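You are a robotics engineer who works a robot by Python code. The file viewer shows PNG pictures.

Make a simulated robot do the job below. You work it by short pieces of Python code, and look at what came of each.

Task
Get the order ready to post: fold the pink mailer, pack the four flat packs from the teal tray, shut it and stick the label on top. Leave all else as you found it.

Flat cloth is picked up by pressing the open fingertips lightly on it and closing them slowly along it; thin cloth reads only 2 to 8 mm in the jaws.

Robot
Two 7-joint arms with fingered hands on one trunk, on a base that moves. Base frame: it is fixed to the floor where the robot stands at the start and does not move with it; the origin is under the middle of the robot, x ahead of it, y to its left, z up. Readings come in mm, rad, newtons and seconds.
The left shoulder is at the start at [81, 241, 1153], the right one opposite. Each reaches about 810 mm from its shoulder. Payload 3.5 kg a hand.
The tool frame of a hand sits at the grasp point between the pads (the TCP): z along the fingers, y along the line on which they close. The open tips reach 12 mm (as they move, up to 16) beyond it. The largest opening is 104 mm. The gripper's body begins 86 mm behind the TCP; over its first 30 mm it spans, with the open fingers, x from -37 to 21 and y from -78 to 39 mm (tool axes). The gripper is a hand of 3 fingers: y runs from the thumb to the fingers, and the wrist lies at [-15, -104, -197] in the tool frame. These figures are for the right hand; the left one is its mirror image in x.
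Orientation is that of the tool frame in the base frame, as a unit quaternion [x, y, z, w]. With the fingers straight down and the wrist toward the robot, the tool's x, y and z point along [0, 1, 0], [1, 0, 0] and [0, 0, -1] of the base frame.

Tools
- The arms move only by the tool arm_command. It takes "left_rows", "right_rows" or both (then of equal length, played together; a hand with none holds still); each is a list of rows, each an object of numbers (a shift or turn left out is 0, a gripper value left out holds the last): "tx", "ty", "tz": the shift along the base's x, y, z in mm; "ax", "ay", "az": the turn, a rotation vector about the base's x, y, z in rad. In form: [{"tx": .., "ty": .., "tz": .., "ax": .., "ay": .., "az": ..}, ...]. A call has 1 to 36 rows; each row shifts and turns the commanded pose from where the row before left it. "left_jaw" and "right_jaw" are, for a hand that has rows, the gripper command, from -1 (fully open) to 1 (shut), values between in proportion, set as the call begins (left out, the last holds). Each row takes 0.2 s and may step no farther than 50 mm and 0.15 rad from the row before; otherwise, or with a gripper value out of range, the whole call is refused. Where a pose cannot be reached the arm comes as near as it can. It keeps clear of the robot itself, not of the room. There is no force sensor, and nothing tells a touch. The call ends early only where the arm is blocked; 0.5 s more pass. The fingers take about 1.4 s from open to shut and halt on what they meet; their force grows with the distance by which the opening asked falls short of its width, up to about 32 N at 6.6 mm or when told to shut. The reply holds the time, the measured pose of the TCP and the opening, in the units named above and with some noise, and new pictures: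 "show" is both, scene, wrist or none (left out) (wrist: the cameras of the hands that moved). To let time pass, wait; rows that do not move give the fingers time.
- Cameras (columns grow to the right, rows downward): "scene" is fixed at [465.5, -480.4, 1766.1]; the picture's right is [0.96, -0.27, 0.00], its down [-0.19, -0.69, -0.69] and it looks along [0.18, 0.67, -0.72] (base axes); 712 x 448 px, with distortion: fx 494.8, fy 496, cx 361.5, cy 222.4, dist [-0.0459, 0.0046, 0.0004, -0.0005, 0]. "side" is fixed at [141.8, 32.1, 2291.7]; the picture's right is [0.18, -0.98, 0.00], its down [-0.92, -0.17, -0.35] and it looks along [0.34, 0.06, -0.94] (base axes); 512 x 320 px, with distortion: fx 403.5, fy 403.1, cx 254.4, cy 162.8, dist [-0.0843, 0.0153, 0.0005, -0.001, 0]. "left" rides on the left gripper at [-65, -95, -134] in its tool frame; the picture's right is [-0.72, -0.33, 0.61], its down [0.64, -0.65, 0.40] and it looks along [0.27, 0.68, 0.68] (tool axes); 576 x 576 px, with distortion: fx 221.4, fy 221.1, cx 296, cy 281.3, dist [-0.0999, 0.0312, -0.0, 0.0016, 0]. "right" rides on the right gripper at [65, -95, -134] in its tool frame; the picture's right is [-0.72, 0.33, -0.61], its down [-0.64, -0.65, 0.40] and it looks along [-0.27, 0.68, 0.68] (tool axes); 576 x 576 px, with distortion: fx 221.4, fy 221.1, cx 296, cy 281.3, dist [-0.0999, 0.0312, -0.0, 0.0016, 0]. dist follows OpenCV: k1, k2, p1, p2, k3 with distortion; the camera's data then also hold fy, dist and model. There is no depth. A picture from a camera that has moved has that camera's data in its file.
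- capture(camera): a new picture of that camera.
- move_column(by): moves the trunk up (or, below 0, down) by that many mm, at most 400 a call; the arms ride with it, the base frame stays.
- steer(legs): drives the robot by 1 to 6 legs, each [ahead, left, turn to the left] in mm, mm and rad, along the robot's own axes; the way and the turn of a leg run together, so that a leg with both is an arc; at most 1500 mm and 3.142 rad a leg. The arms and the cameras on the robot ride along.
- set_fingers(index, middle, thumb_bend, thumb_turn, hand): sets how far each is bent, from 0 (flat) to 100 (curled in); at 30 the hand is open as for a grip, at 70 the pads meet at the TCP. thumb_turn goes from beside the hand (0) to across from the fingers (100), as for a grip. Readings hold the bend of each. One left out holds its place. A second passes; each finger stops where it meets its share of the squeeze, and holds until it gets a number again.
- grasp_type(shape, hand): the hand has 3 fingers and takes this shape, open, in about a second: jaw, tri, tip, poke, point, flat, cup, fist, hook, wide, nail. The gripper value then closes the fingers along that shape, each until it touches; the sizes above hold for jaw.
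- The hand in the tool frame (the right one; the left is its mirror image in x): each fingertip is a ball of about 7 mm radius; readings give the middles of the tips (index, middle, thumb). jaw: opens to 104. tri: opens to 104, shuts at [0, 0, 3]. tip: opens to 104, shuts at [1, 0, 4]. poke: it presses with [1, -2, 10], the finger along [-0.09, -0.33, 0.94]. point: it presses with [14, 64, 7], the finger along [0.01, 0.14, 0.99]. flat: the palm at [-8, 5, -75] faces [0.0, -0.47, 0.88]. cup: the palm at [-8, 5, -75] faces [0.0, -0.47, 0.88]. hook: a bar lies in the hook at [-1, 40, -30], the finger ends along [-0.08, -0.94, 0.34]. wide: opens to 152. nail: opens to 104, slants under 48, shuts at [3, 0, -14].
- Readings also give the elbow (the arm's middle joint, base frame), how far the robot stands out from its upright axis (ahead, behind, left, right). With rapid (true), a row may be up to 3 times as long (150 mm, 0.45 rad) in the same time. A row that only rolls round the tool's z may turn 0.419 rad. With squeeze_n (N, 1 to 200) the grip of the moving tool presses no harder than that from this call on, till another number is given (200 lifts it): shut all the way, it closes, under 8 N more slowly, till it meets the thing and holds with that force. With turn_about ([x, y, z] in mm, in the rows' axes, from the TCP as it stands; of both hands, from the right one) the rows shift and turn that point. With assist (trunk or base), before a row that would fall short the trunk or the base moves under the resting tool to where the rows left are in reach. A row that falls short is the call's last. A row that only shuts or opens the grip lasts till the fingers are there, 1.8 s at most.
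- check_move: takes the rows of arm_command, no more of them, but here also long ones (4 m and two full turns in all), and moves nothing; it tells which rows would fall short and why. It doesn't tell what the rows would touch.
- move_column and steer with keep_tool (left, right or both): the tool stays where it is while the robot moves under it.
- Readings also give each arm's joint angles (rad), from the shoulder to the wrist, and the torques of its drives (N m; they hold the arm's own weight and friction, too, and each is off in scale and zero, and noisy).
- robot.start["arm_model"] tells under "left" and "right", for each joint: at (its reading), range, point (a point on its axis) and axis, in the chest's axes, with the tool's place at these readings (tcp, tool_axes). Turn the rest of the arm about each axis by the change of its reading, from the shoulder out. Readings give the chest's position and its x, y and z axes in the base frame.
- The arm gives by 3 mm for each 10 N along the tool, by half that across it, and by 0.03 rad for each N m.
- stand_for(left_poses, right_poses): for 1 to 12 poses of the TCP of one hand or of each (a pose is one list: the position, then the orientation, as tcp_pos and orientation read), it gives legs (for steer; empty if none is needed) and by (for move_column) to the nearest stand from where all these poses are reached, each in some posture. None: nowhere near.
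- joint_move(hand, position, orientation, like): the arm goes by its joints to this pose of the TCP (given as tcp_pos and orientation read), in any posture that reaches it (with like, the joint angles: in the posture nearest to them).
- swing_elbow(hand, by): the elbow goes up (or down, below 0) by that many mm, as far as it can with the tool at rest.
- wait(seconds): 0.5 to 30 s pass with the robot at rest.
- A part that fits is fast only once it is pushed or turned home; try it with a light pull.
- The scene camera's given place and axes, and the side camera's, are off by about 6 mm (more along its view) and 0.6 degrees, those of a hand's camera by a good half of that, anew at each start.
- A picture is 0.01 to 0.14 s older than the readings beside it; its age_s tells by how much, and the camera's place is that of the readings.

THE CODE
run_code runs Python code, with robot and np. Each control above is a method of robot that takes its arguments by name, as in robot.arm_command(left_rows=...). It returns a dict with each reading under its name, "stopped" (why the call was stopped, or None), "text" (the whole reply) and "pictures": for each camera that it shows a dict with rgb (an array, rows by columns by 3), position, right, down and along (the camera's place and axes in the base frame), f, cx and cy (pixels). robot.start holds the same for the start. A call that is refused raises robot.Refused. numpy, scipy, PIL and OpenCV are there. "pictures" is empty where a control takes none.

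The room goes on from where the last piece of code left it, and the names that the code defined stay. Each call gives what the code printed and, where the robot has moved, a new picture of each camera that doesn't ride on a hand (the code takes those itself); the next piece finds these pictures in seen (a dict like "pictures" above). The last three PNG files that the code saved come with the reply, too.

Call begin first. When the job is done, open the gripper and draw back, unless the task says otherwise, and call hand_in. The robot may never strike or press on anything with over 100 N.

Request:
begin()

```text
The code runs in /workdir/runs/start0.
time_s: 0.0
left_tcp_pos: [402.0, 324.2, 973.7]
left_orientation: [0.707, 0.707, 0.001, 0.0]
left_opening: 103.8
left_shape: jaw
left_bend: [30.0, 30.0, 30.0, 97.0]
left_fingertips: [[-5.4, 57.2, 2.4], [11.5, 58.5, 3.3], [0.0, -59.3, 1.5]]
left_joint angles: [0.365, 0.997, 0.155, 2.503, 0.981, -1.777, 0.691]
left_joint torques: [5.82, 7.69, 4.55, 0.53, -0.29, 0.61, 0.07]
left_elbow: [139.2, 497.7, 1001.7]
right_tcp_pos: [470.1, -46.9, 949.3]
right_orientation: [0.707, 0.707, 0.0, 0.0]
right_opening: 103.6
right_shape: jaw
right_bend: [30.0, 30.0, 30.0, 97.0]
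right_fingertips: [[6.4, 58.6, 3.3], [-11.4, 58.7, 4.4], [-0.5, -58.4, 2.5]]
right_joint angles: [1.344, 0.372, -1.189, 2.114, -2.477, 1.904, -1.761]
right_joint torques: [10.93, -0.57, 5.62, 1.81, -0.49, -0.18, 0.05]
right_elbow: [354.4, -325.4, 1048.9]
trunk travel left (down, up): [-250.0, 504.0]
robot x, y, heading: [2.0, 2.0, 0.001]
stands out: [546.0, 240.0, 574.0, 390.0]
chest position: [61.7, 0.1, 1158.0]
chest axes: [[0.9853, 0.0, -0.1709], [0.0, 1.0, 0.0], [0.1709, 0.0, 0.9853]]
at 0 s; pictures: scene, side
```

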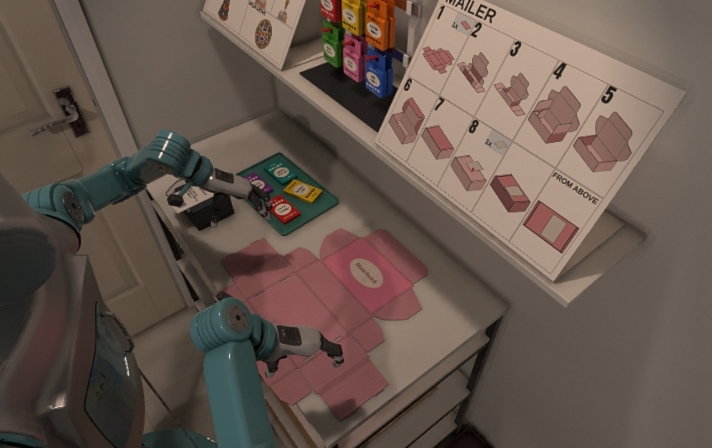

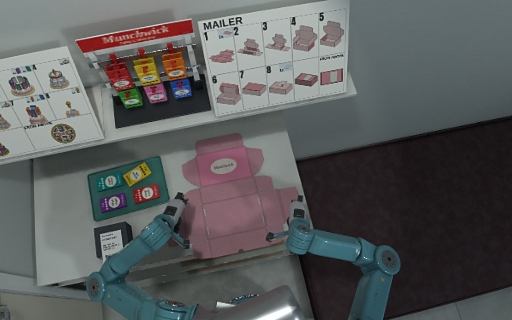

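```python
import cv2, pickle
from PIL import Image
print(robot.start.keys())
print(robot.start['arm_model'])
P=robot.start['pictures']
for k,v in P.items(): print(k,{a:b for a,b in v.items() if a!='rgb'})
def save(img,name,scale=1,crop=None):
    if crop is not None:
        x0,y0,x1,y1=crop; img=img[y0:y1,x0:x1]
    img=cv2.resize(np.ascontiguousarray(img),None,fx=scale,fy=scale,interpolation=cv2.INTER_CUBIC)
    Image.fromarray(img).save(name)
save(P['scene']['rgb'],'a.png',4,(370,0,700,290))
l=robot.capture(camera='left'); r=robot.capture(camera='right')
print(l.keys())
save(l['pictures']['left']['rgb'],'l.png',1.6)
save(r['pictures']['right']['rgb'],'r.png',1.6)
```

```text
dict_keys(['stopped', 'text', 'time_s', 'left_tcp_pos', 'left_orientation', 'left_opening', 'left_shape', 'left_bend', 'left_fingertips', 'left_joint angles', 'left_joint torques', 'left_elbow', 'right_tcp_pos', 'right_orientation', 'right_opening', 'right_shape', 'right_bend', 'right_fingertips', 'right_joint angles', 'right_joint torques', 'right_elbow', 'trunk travel left (down, up)', 'robot x, y, heading', 'stands out', 'chest position', 'chest axes', 'pictures', 'arm_model'])
{'left': {'at': [0.3639, 0.99658, 0.15586, 2.5028, 0.98105, -1.77587, 0.69098], 'range': [[-1.15192, 2.96706], [-0.40143, 2.56563], [-2.56563, 2.56563], [0.03491, 2.51327], [-2.86234, 2.86234], [-2.00713, 2.00713], [-3.00197, 3.00197]], 'point': [[20.0, 173.5, 0.0], [20.0, 240.5, 0.0], [37.5, 316.5, -45.9], [103.5, 496.2, -139.5], [159.8, 456.9, -75.8], [229.4, 338.8, 54.8], [269.5, 338.8, 17.1]], 'axis': [[0.0, -1.0, 0.0], [0.9345, 0.0, 0.3559], [-0.1933, -0.8396, 0.5076], [0.4403, -0.5366, -0.7199], [-0.3676, 0.6238, -0.6898], [-0.436, -0.7707, -0.4647], [-0.7294, 0.0001, 0.6841]], 'slides': [False, False, False, False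, False, False, False], 'tcp': [366.0, 323.7, -121.7], 'tool_axes': [[0.0, 1.0, -0.0001], [0.9853, 0.0, 0.1708], [0.1708, -0.0001, -0.9853]]}, 'right': {'at': [1.3439, 0.37123, -1.18927, 2.11412, -2.47645, 1.9045, -1.76051], 'range': [[-1.15192, 2.96706], [-0.40143, 2.56563], [-2.56563, 2.56563], [0.03491, 2.51327], [-2.86234, 2.86234], [-2.00713, 2.00713], [-3.00197, 3.00197]], 'point': [[20.0, -173.5, 0.0], [20.0, -240.5, 0.0], [102.2, -273.3, -19.0], [305.7, -325.1, -55.0], [323.7, -238.5, -24.3], [301.6, -62.8, 42.7], [341.7, -62.8, 5.1]], 'axis': [[0.0, -1.0, 0.0], [-0.2249, 0.0, -0.9744], [0.908, -0.3627, -0.2096], [0.0772, -0.3469, 0.9347], [-0.1169, 0.9279, 0.3541], [-0.6718, 0.1887, -0.7163], [0.7294, -0.0001, -0.6841]], 'slides': [False, False, False, False, False, False, False], 'tcp': [438.2, -47.7, -133.8], 'tool_axes': [[0.0002, 1.0, 0.0], [0.9853, -0.0002, 0.1708], [0.1708, 0.0, -0.9853]]}}
scene {'position': array([ 465.5, -480.4, 1766.1]), 'right': array([ 0.964 , -0.2658,  0.    ]), 'down': array([-0.1914, -0.6943, -0.6938]), 'along': array([ 0.1844,  0.6688, -0.7202]), 'f': 494.8, 'cx': 361.5, 'cy': 222.4, 'fy': 496.0, 'dist': array([-0.0459,  0.0046,  0.0004, -0.0005,  0.    ]), 'model': 'radial', 'age_s': 0.074}
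right {'position': array([ 374.3,   16.4, 1083. ]), 'right': array([ 0.3256, -0.7191,  0.614 ]), 'down': array([-0.6521, -0.6409, -0.405 ]), 'along': array([ 0.6847, -0.2685, -0.6775]), 'f': 221.4, 'cx': 296.0, 'cy': 281.3, 'fy': 221.1, 'dist': array([-0.0999,  0.0312, -0.    ,  0.0016,  0.    ]), 'model': 'radial', 'age_s': 0.032}
left {'position': array([ 306.3,  259.4, 1107.4]), 'right': array([-0.3249, -0.7194, -0.6139]), 'down': array([-0.6522,  0.6405, -0.4055]), 'along': array([ 0.6848,  0.2687, -0.6773]), 'f': 221.4, 'cx': 296.0, 'cy': 281.3, 'fy': 221.1, 'dist': array([-0.0999,  0.0312, -0.    ,  0.0016,  0.    ]), 'model': 'radial', 'age_s': 0.052}
side {'position': array([ 141.8,   32.1, 2291.7]), 'right': array([ 0.1779, -0.9841,  0.    ]), 'down': array([-0.9223, -0.1667, -0.3487]), 'along': array([ 0.3432,  0.062 , -0.9372]), 'f': 403.5, 'cx': 254.4, 'cy': 162.8, 'fy': 403.1, 'dist': array([-0.0843,  0.0153,  0.0005, -0.001 ,  0.    ]), 'model': 'radial', 'age_s': 0.093}
dict_keys(['stopped', 'text', 'taken', 'pictures'])
at 0 s; pictures: a.png, l.png, r.png
```

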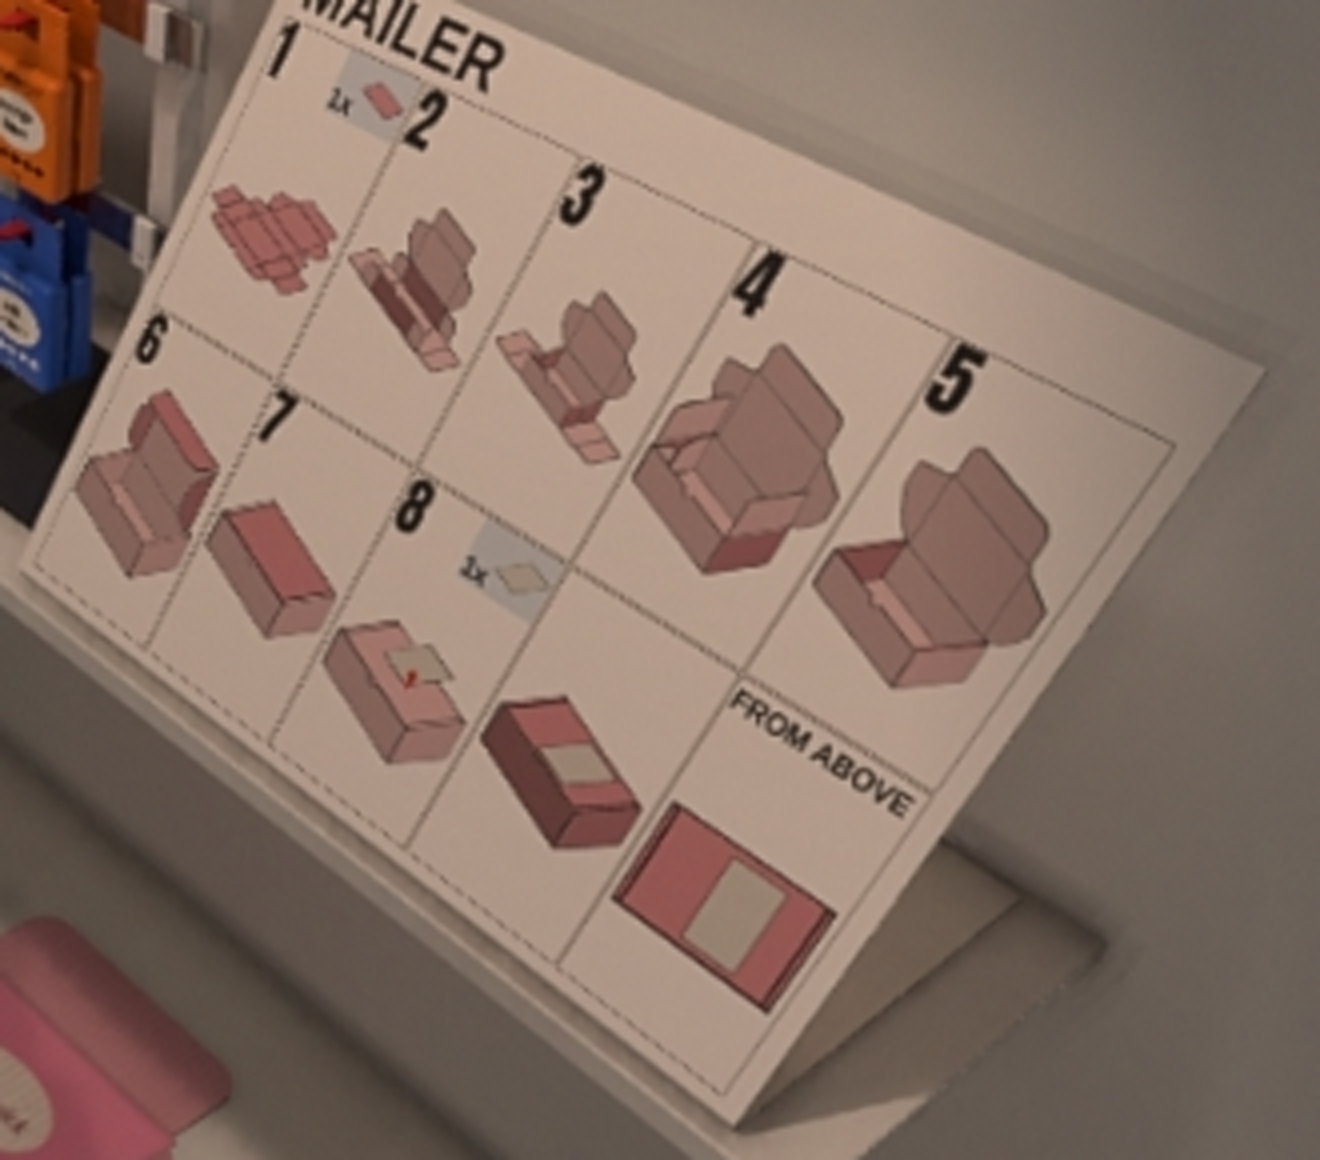

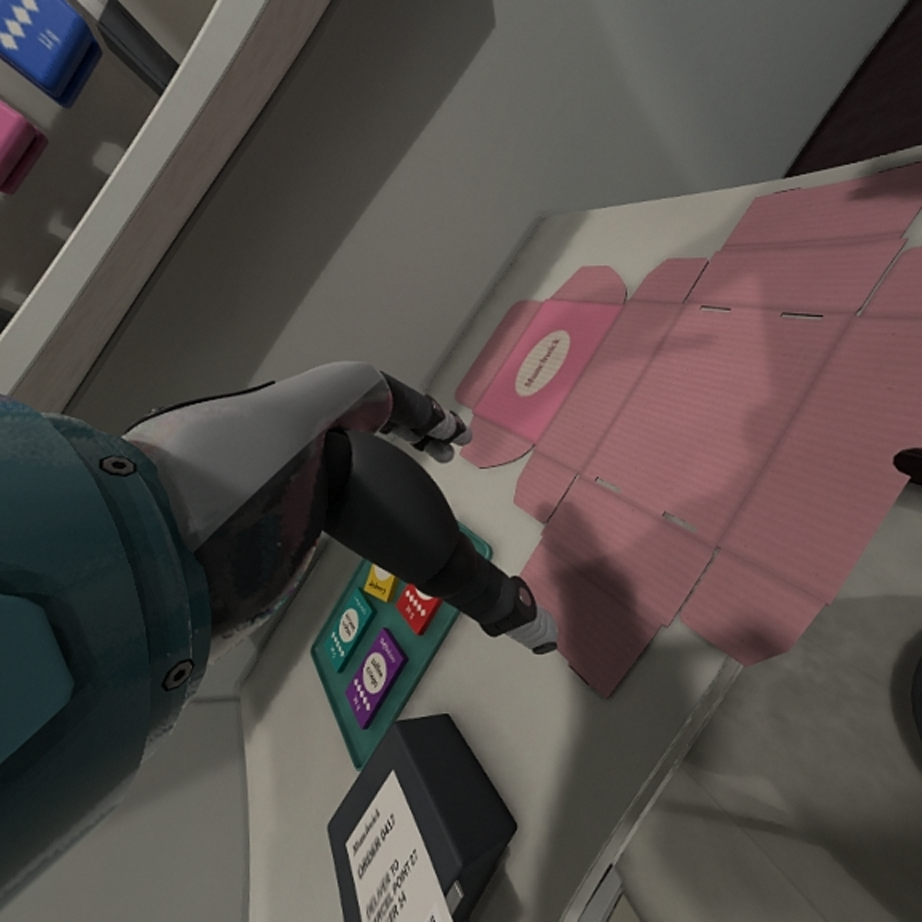

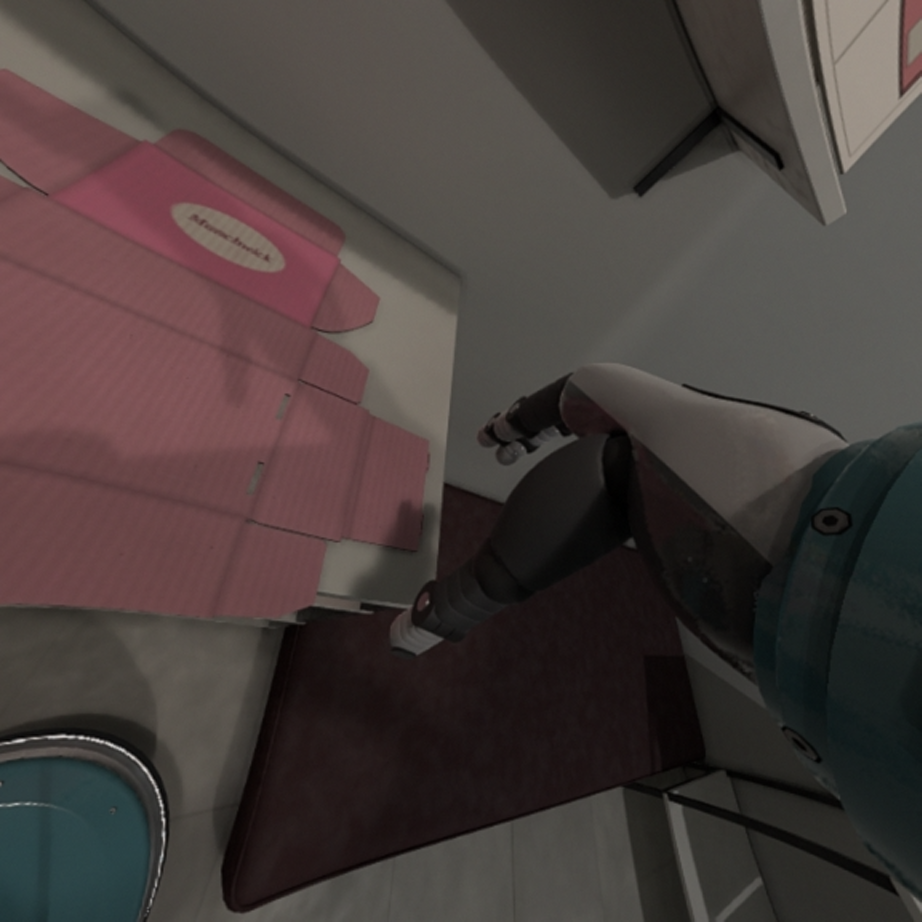

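```python
from scipy.spatial.transform import Rotation as Rot
def K(c): return np.array([[c['f'],0,c['cx']],[0,c.get('fy',c['f']),c['cy']],[0,0,1.]])
def Rc(c): return np.array([c['right'],c['down'],c['along']],float)
def ray(c,uv):
    p=cv2.undistortPointsIter(np.array(uv,float).reshape(-1,1,2),K(c),np.array(c['dist'],float),None,None,(3,50,1e-8)).reshape(-1,2)
    d=np.c_[p,np.ones(len(p))]@Rc(c)
    return d/np.linalg.norm(d,axis=1,keepdims=True)
def onz(c,uv,z):
    d=ray(c,uv); o=np.array(c['position'],float)
    return o+d*((z-o[2])/d[:,2])[:,None]
def proj(c,X):
    X=np.array(X,float).reshape(-1,3)
    Y=(X-c['position'])@Rc(c).T
    p,_=cv2.projectPoints(Y,np.zeros(3),np.zeros(3),K(c),np.array(c['dist'],float))
    return p.reshape(-1,2)
def tri(obs):
    A=np.zeros((3,3));b=np.zeros(3)
    for c,uv in obs:
        d=ray(c,uv)[0];M=np.eye(3)-np.outer(d,d);A+=M;b+=M@c['position']
    X=np.linalg.solve(A,b)
    return X,[np.round(proj(c,X)[0]-uv,1) for c,uv in obs]
L0=l['pictures']['left'];R0=r['pictures']['right'];S0=P['scene'];D0=P['side']
save(S0['rgb'],'a.png',4,(150,110,520,448))
save(D0['rgb'],'b.png',4,(20,100,330,290))
save(D0['rgb'],'c.png',7,(190,0,370,130))
```

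```text
at 0 s; pictures: a.png, b.png, c.png
```

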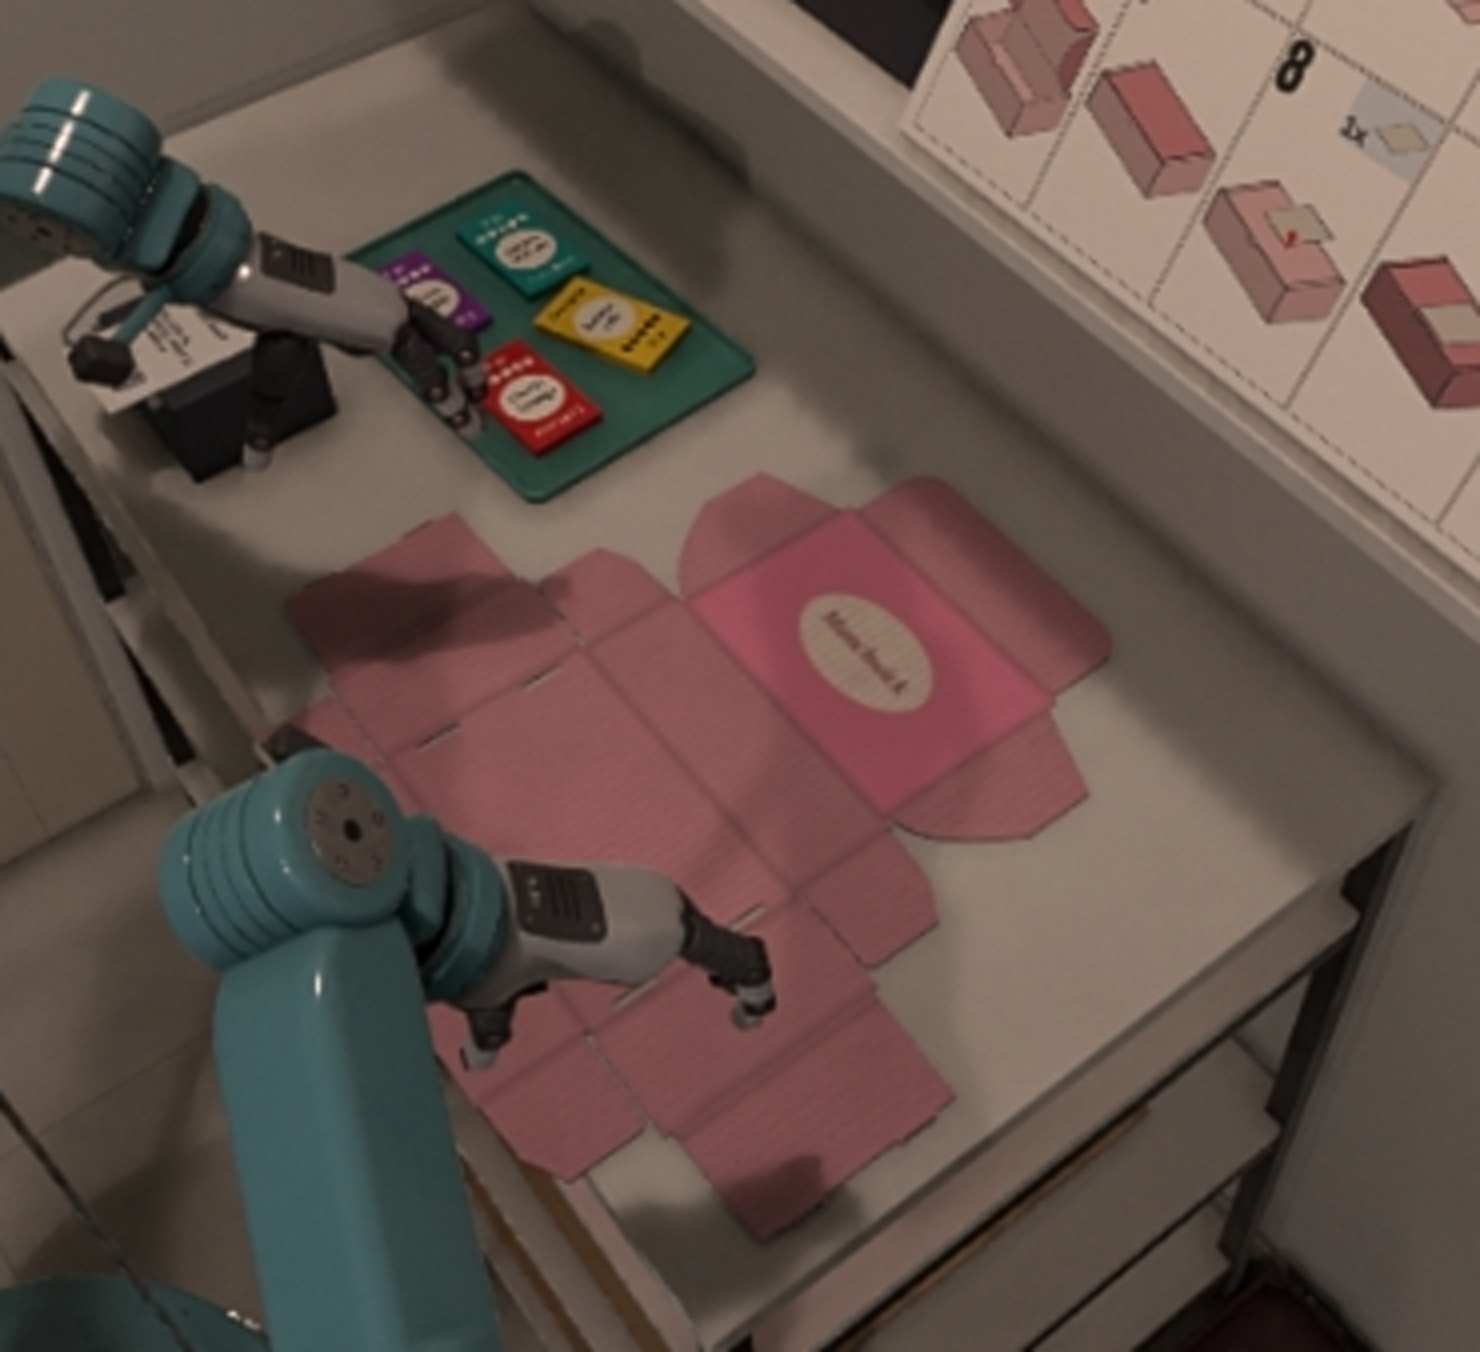

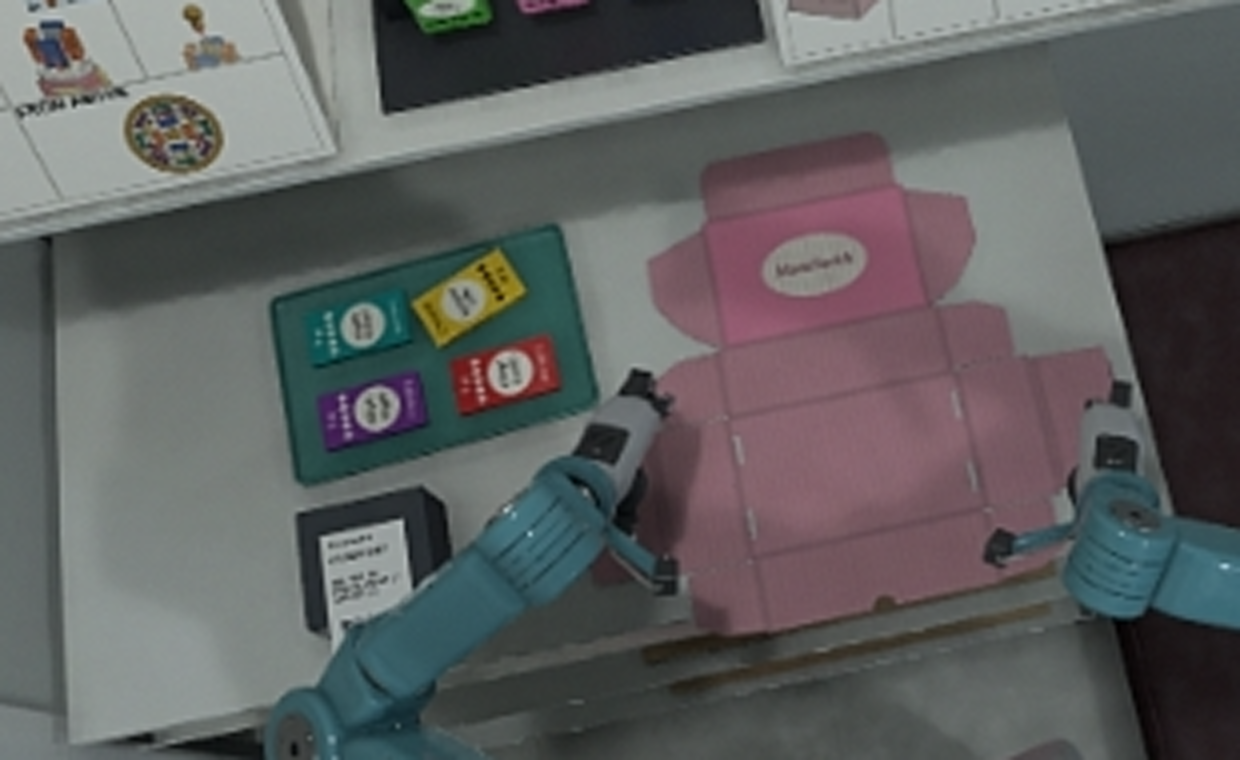

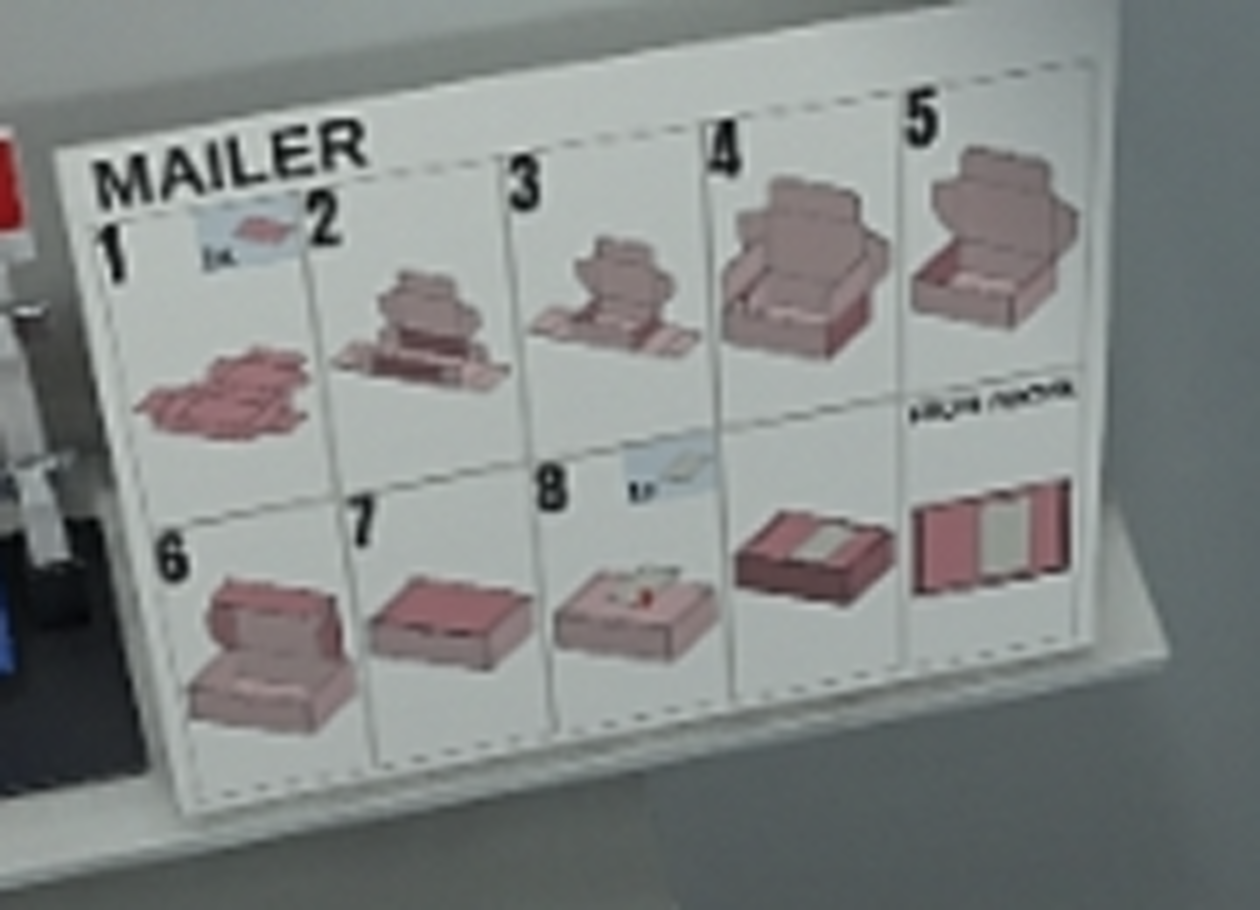

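```python
def up(p,s,o=(0,0)): return (np.array(p,float)+.5)/s-.5+np.array(o)
obsets={
'lidR':[(L0,up((626,302),1.6)),(R0,up((312,326),1.6)),(S0,up((885,815),4,(150,110))),(D0,up((930,303),4,(20,100)))],
'slotRb':[(L0,up((716,309),1.6)),(R0,up((283,407),1.6)),(S0,up((748,914),4,(150,110))),(D0,up((957,405),4,(20,100)))],
'slotRf':[(L0,up((802,316),1.6)),(R0,up((256,479),1.6)),(D0,up((972,476),4,(20,100)))],
'logo':[(L0,up((543,363),1.6)),(R0,up((228,237),1.6)),(S0,up((865,652),4,(150,110))),(D0,up((814,264),4,(20,100)))],
'slotLb':[(L0,up((607,484),1.6)),(S0,up((541,677),4,(150,110))),(D0,up((739,449),4,(20,100)))],
'slotLf':[(L0,up((679,522),1.6)),(S0,up((438,737),4,(150,110))),(D0,up((752,524),4,(20,100)))],
}
for k,o in obsets.items():
    print(k,*tri(o)); print('    ',*tri(o[:2]))
def ortho(c,z,xr=(300,950),yr=(-200,750),s=1.5,grid=50):
    xs=np.arange(xr[1],xr[0],-1/s); ys=np.arange(yr[1],yr[0],-1/s)
    Y,X=np.meshgrid(ys,xs)
    W=np.stack([X,Y,np.full_like(X,z)],-1).reshape(-1,3)
    C=(W-c['position'])@Rc(c).T
    xn=C[:,0]/C[:,2];yn=C[:,1]/C[:,2];r2=xn**2+yn**2
    k1,k2,p1,p2,k3=c['dist']
    f=1+k1*r2+k2*r2**2
    u=(xn*f+2*p1*xn*yn+p2*(r2+2*xn**2))*c['f']+c['cx']; v=(yn*f+p1*(r2+2*yn**2)+2*p2*xn*yn)*c['fy']+c['cy']
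    u[C[:,2]<=0]=-10
    im=cv2.remap(np.ascontiguousarray(c['rgb']),u.reshape(X.shape).astype(np.float32),v.reshape(X.shape).astype(np.float32),cv2.INTER_CUBIC)
    im=np.clip(im.astype(float)*1.4,0,255).astype(np.uint8)
    if grid:
        ov=im.copy()
        for x in range(int(np.ceil(xr[0]/grid)*grid),int(xr[1])+1,grid):
            r_=int(round((xr[1]-x)*s)); cv2.line(ov,(0,r_),(im.shape[1],r_),(0,255,255),1); cv2.putText(im,str(x),(0,r_-2),0,.4,(255,255,0),1);cv2.putText(ov,str(x),(0,r_-2),0,.4,(255,255,0),1)
        for y in range(int(np.ceil(yr[0]/grid)*grid),int(yr[1])+1,grid):
            c_=int(round((yr[1]-y)*s)); cv2.line(ov,(c_,0),(c_,im.shape[0]),(0,255,255),1); cv2.putText(im,str(y),(c_+2,12),0,.4,(255,255,0),1);cv2.putText(ov,str(y),(c_+2,12),0,.4,(255,255,0),1)
        im=cv2.addWeighted(im,.75,ov,.25,0)
    return im
```

```text
lidR [646.71027134 128.41364223 791.84531039] [array([-2.5,  0.2]), array([-1.8, -1.6]), array([-3.8,  3.8]), array([ 1. , -2.1])]
     [646.3298499  124.67994774 790.01838652] [array([-0.6, -0.5]), array([-0.5,  0.7])]
slotRb [552.82134115  86.26314927 789.24197977] [array([-2. , -0.2]), array([-2.7, -2.7]), array([-5. ,  4.8]), array([ 0.7, -2.8])]
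     [554.83331927  82.07415346 783.66481898] [array([-0.3, -0.2]), array([-0.2,  0.3])]
slotRf [481.91150333  57.52110651 789.49217104] [array([2.4, 0.1]), array([-5.5,  0.2]), array([ 1.1, -1.5])]
     [488.78982377  53.92831901 782.0228208 ] [array([-0.2, -0.1]), array([-0.1,  0.2])]
logo [668.35560182 249.74942557 787.66338582] [array([-2.5,  1.1]), array([ 0.1, -1.1]), array([-3.8,  3.4]), array([ 1. , -2.2])]
     [661.91117303 244.71106925 791.52308611] [array([-0.1, -0.1]), array([-0.1,  0.2])]
slotLb [471.02101066 281.88383863 794.40004518] [array([-2.2,  1.3]), array([-3.9,  2.4]), array([ 0.8, -2.6])]
     [476.71561005 281.47345482 794.04582234] [array([-4. , -1.4]), array([-1.5,  2.1])]
slotLf [403.99426599 254.91631371 793.65414888] [array([-1.7,  1.9]), array([-4.1,  2.2]), array([ 0.7, -2.9])]
     [409.51248241 254.07528873 795.32175426] [array([-4.3, -2.1]), array([-1.8,  1.6])]
at 0 s; pictures: none, as the robot has not moved
```

```python
Image.fromarray(ortho(D0,790,(150,950),(-200,950),1.2)).save('a.png')
Image.fromarray(ortho(L0,790,(250,900),(-150,650),1.5)).save('b.png')
Image.fromarray(ortho(R0,790,(250,900),(-150,650),1.5)).save('c.png')
```

```text
at 0 s; pictures: a.png, b.png, c.png
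```

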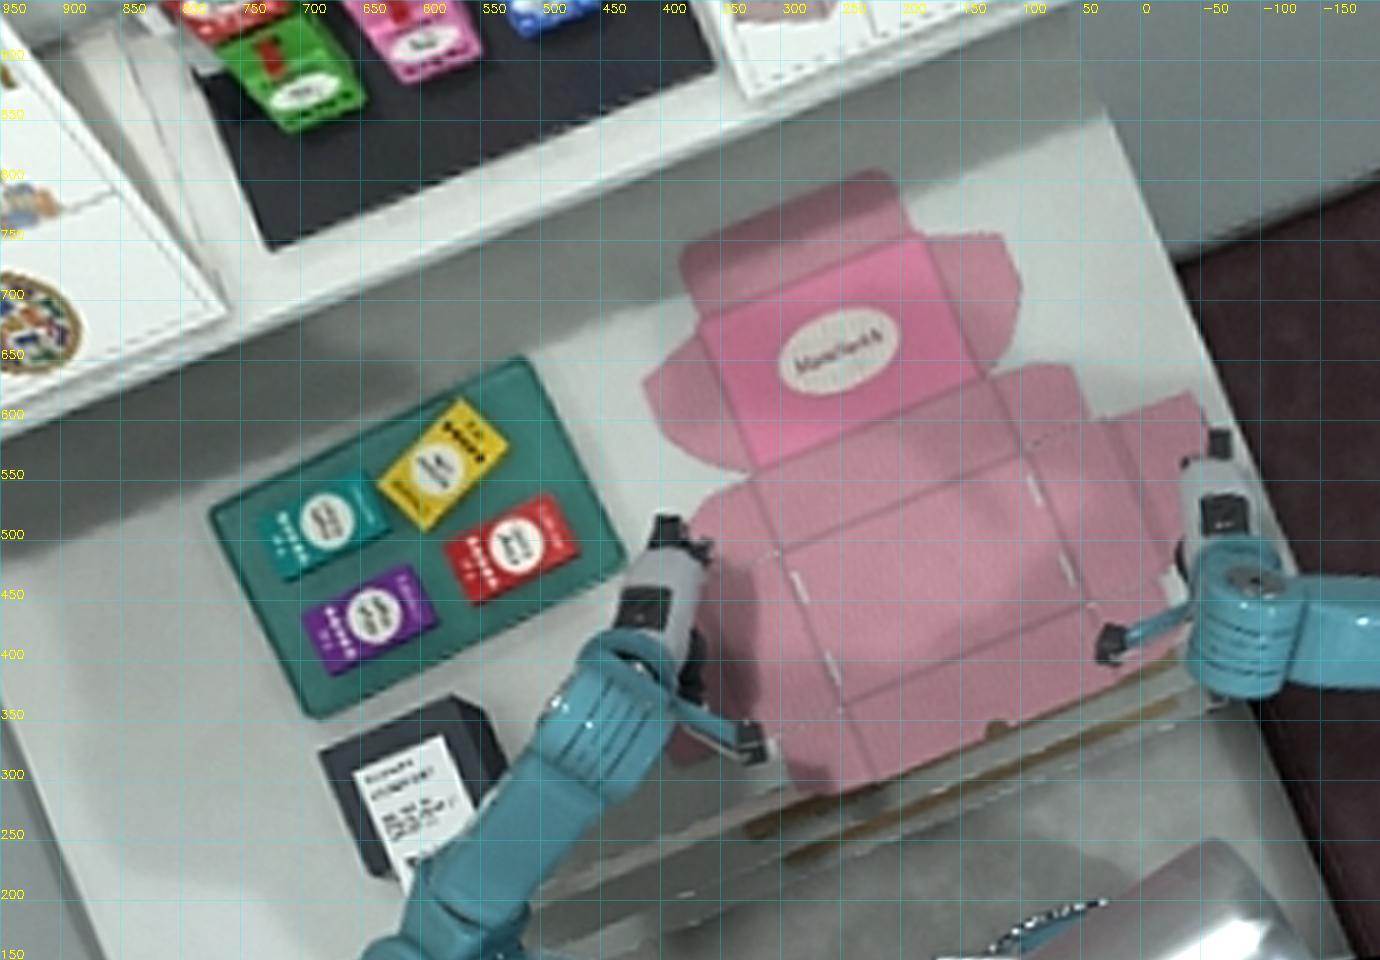

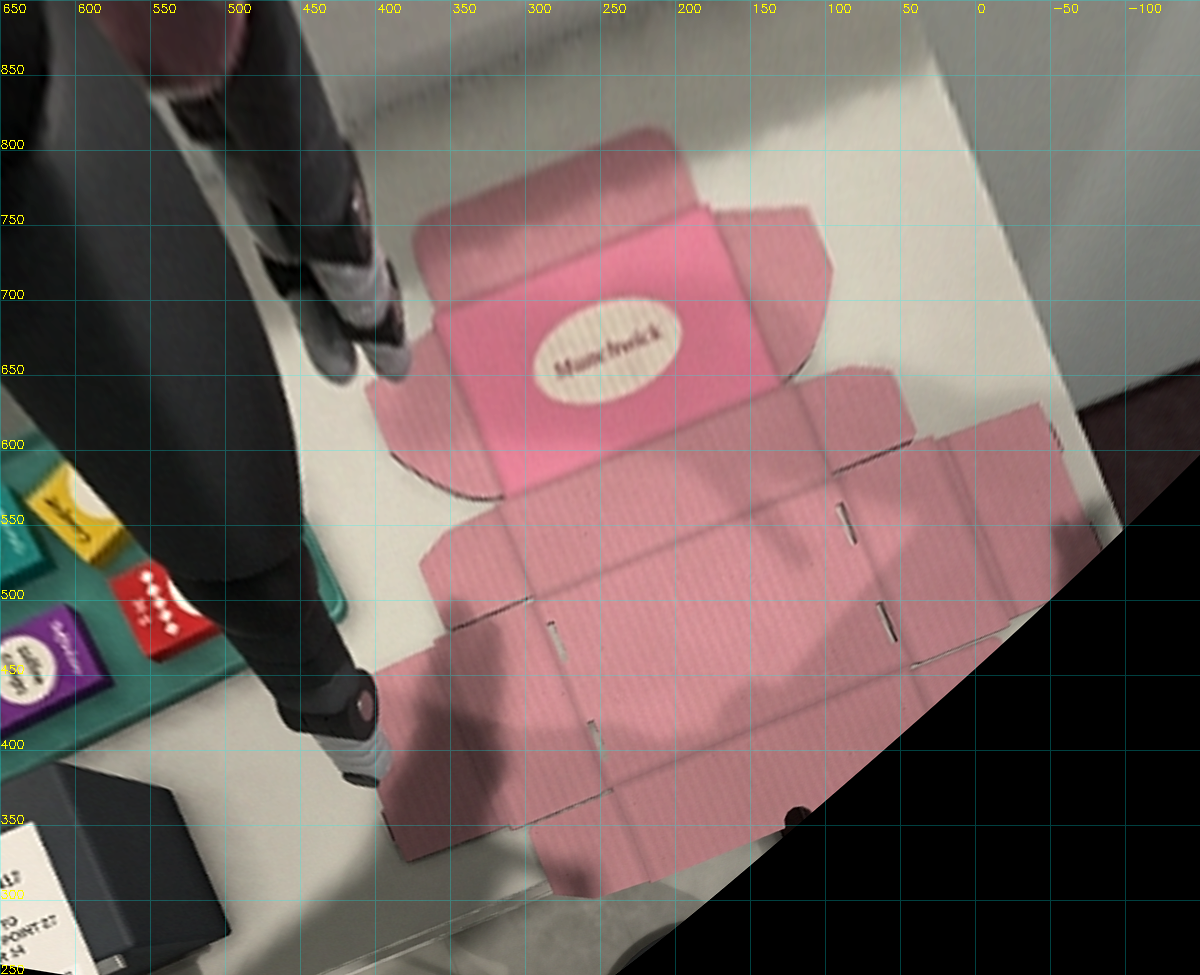

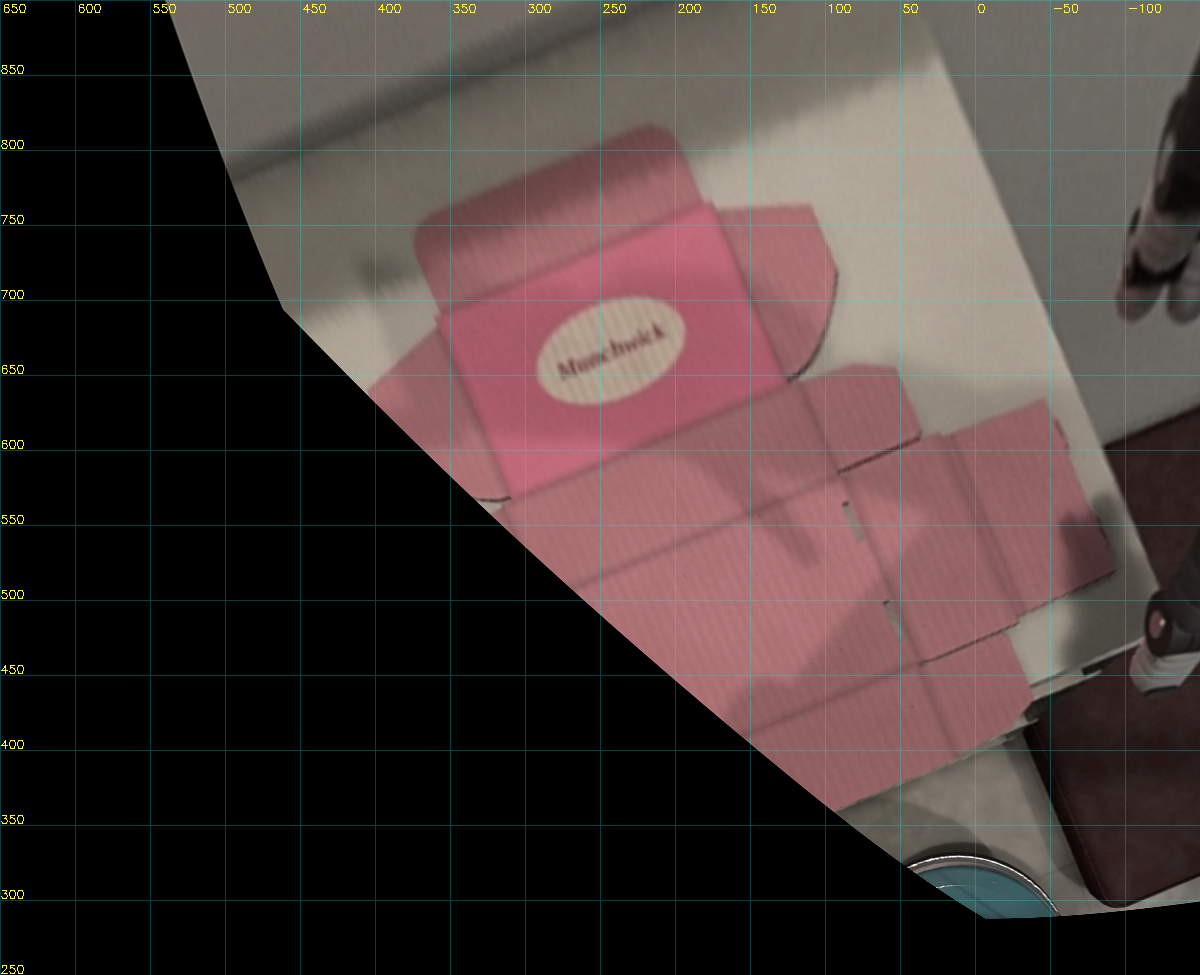

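```python
th=np.radians(22.0)
def T(p): 
    p=np.array(p,float); return np.round(p@Rot.from_euler('z',th).as_matrix(),1)
for k,o in {
'shelf front right top':[(S0,(567,304)),(D0,(356.5,93)),(R0,up((843,208),1.6))],
'sheet bottom right':[(S0,(553,281.5)),(D0,(346,92.5)),(R0,up((843,172),1.6))],
'sheet bottom left':[(S0,(375,143)),(D0,(215.5,116))],
'table back right':[(S0,up((1437,778),4,(150,110))),(R0,up((462,276),1.6)),(L0,up((545,213),1.6))],
'label far right':[(D0,up((403,520),4,(20,100))),(L0,up((393,772),1.6))],
'label far left':[(D0,up((319,537),4,(20,100))),(L0,up((347,843),1.6))],
'disp top far right':[(D0,up((420,487),4,(20,100))),(L0,up((397,722),1.6))],
'disp top far left':[(D0,up((297,512),4,(20,100))),(L0,up((329,828),1.6))],
}.items():
    X,e=tri(o); print(k,X.round(1),T(X),e)
print(T([472,-105,790]),T([305,283,790]))
for p in [(501,295),(587,88),(458,38),(372,245)]: print(T([*p,790]))
print(robot.start['text'])
```

```text
shelf front right top [ 848.4 -171.2 1179.4] [ 722.5 -476.5 1179.4] [array([-4.6,  2. ]), array([ 0.2, -2.4]), array([0.3, 0.9])]
sheet bottom right [ 841.3 -137.4 1186.9] [ 728.6 -442.5 1186.9] [array([-5.5,  4. ]), array([ 0.5, -2.9]), array([ 0.8, -1.2])]
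sheet bottom left [ 686.4  251.2 1185.1] [ 730.5  -24.2 1185.1] [array([-3.9,  2.5]), array([ 0.2, -2.9])]
table back right [971.8  63.  791.2] [ 924.7 -305.6  791.2] [array([-1.5,  4.3]), array([ 0.9, -0.5]), array([-3.4,  0.4])]
label far right [335.6 560.8 847.7] [521.2 394.3 847.7] [array([ 0.4, -1.8]), array([1.3, 5.9])]
label far left [306.6 635.  843.5] [522.2 473.9 843.5] [array([ 0.3, -1.9]), array([1.1, 6.8])]
disp top far right [369.9 555.9 839.4] [551.2 376.8 839.4] [array([ 0.8, -1.9]), array([0.9, 5.8])]
disp top far left [323.2 661.8 843.3] [547.6 492.5 843.3] [array([ 0.3, -1.4]), array([0.6, 4.7])]
[ 398.3 -274.2  790. ] [388.8 148.1 790. ]
[575.   85.8 790. ]
[ 577.2 -138.3  790. ]
[ 438.9 -136.3  790. ]
[436.7  87.8 790. ]
time_s: 0.0
left_tcp_pos: [402.0, 324.2, 973.7]
left_orientation: [0.707, 0.707, 0.001, 0.0]
left_opening: 103.8
left_shape: jaw
left_bend: [30.0, 30.0, 30.0, 97.0]
left_fingertips: [[-5.4, 57.2, 2.4], [11.5, 58.5, 3.3], [0.0, -59.3, 1.5]]
left_joint angles: [0.365, 0.997, 0.155, 2.503, 0.981, -1.777, 0.691]
left_joint torques: [5.82, 7.69, 4.55, 0.53, -0.29, 0.61, 0.07]
left_elbow: [139.2, 497.7, 1001.7]
right_tcp_pos: [470.1, -46.9, 949.3]
right_orientation: [0.707, 0.707, 0.0, 0.0]
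right_opening: 103.6
right_shape: jaw
right_bend: [30.0, 30.0, 30.0, 97.0]
right_fingertips: [[6.4, 58.6, 3.3], [-11.4, 58.7, 4.4], [-0.5, -58.4, 2.5]]
right_joint angles: [1.344, 0.372, -1.189, 2.114, -2.477, 1.904, -1.761]
right_joint torques: [10.93, -0.57, 5.62, 1.81, -0.49, -0.18, 0.05]
right_elbow: [354.4, -325.4, 1048.9]
trunk travel left (down, up): [-250.0, 504.0]
robot x, y, heading: [2.0, 2.0, 0.001]
stands out: [546.0, 240.0, 574.0, 390.0]
chest position: [61.7, 0.1, 1158.0]
chest axes: [[0.9853, 0.0, -0.1709], [0.0, 1.0, 0.0], [0.1709, 0.0, 0.9853]]
at 0 s; pictures: none, as the robot has not moved
```

```python
open('lib.py','w').write(r'''
import numpy as np, cv2
from PIL import Image
from scipy.spatial.transform import Rotation as Rot, Slerp
th=np.radians(22.0)
RT=Rot.from_euler('z',th).as_matrix()   # table frame -> base frame
def b2t(p): return np.array(p,float)@RT
def t2b(p): return np.array(p,float)@RT.T
def rx(d): return Rot.from_euler('x',d,degrees=True).as_matrix()
def ry(d): return Rot.from_euler('y',d,degrees=True).as_matrix()
def rz(d): return Rot.from_euler('z',d,degrees=True).as_matrix()
DOWN=np.array([[0,1,0],[1,0,0],[0,0,-1.]]).T
def camT(c):
    c=dict(c)
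    for k in ('position','right','down','along'): c[k]=b2t(c[k])
    return c
''')
exec(open('lib.py').read())
np.set_printoptions(precision=1,suppress=True,linewidth=160)
ST={}   # last readings
CMD={}  # commanded poses in table frame
def upd(r):
    for k,v in r.items():
        if k not in('pictures','text'): ST[k]=v
    if r.get('stopped'): print('STOPPED:',r['stopped'])
    return r
def meas(h): return b2t(ST[h+'_tcp_pos']), RT.T@Rot.from_quat(ST[h+'_orientation']).as_matrix()
def sync(hs=('left','right')):
    for h in hs: CMD[h]=meas(h)
upd(robot.start)
r=upd(robot.steer(legs=[[0,0,th]]))
print(r['text'])
ps=[]
for i in range(4):
    r=upd(robot.wait(seconds=.5)); ps.append(np.r_[meas('left')[0],meas('right')[0]]); print(ST['robot x, y, heading'],ST['left_orientation'],ST['right_orientation'])
print(np.array(ps))
```

```text
time_s: 1.4
left_tcp_pos: [248.7, 450.8, 973.9]
left_orientation: [0.558, 0.83, 0.0, 0.002]
left_opening: 103.8
left_shape: jaw
left_bend: [30.0, 30.0, 30.0, 97.0]
left_fingertips: [[-5.4, 57.2, 2.4], [11.5, 58.5, 3.3], [0.0, -59.3, 1.5]]
left_joint angles: [0.361, 0.995, 0.159, 2.503, 0.981, -1.775, 0.689]
left_joint torques: [5.98, 8.05, 3.86, 0.64, -0.27, 0.51, 0.1]
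left_elbow: [-58.5, 512.7, 1001.4]
right_tcp_pos: [452.8, 133.2, 949.2]
right_orientation: [0.557, 0.83, 0.0, 0.001]
right_opening: 103.6
right_shape: jaw
right_bend: [30.0, 30.0, 30.0, 97.0]
right_fingertips: [[6.4, 58.6, 3.3], [-11.4, 58.7, 4.4], [-0.5, -58.4, 2.5]]
right_joint angles: [1.344, 0.37, -1.19, 2.114, -2.477, 1.906, -1.761]
right_joint torques: [11.11, -0.38, 5.56, 1.78, -0.53, -0.17, 0.08]
right_elbow: [450.3, -165.9, 1049.7]
trunk travel left (down, up): [-250.0, 504.0]
robot x, y, heading: [3.4, -0.1, 0.386]
stands out: [546.0, 240.0, 574.0, 389.0]
chest position: [56.6, 23.9, 1156.5]
chest axes: [[0.9124, 0.3719, -0.1708], [-0.3776, 0.926, -0.0006], [0.1579, 0.065, 0.9853]]
[3.4, -0.1, 0.386] [0.558, 0.83, 0.0, 0.001] [0.557, 0.83, 0.001, 0.0]
[3.4, -0.1, 0.386] [0.558, 0.83, 0.0, 0.001] [0.557, 0.83, 0.001, 0.0]
[3.4, -0.1, 0.386] [0.558, 0.83, 0.0, 0.001] [0.557, 0.83, 0.001, 0.0]
[3.4, -0.1, 0.386] [0.558, 0.83, 0.0, 0.001] [0.557, 0.83, 0.001, 0.0]
[[399.5 324.5 974.  469.9 -46.6 949.2]
 [399.5 324.4 974.1 469.9 -46.6 949.1]
 [399.5 324.5 974.1 469.9 -46.6 949.1]
 [399.5 324.4 974.  469.9 -46.6 949.1]]
at 3 s; pictures: scene, side
```

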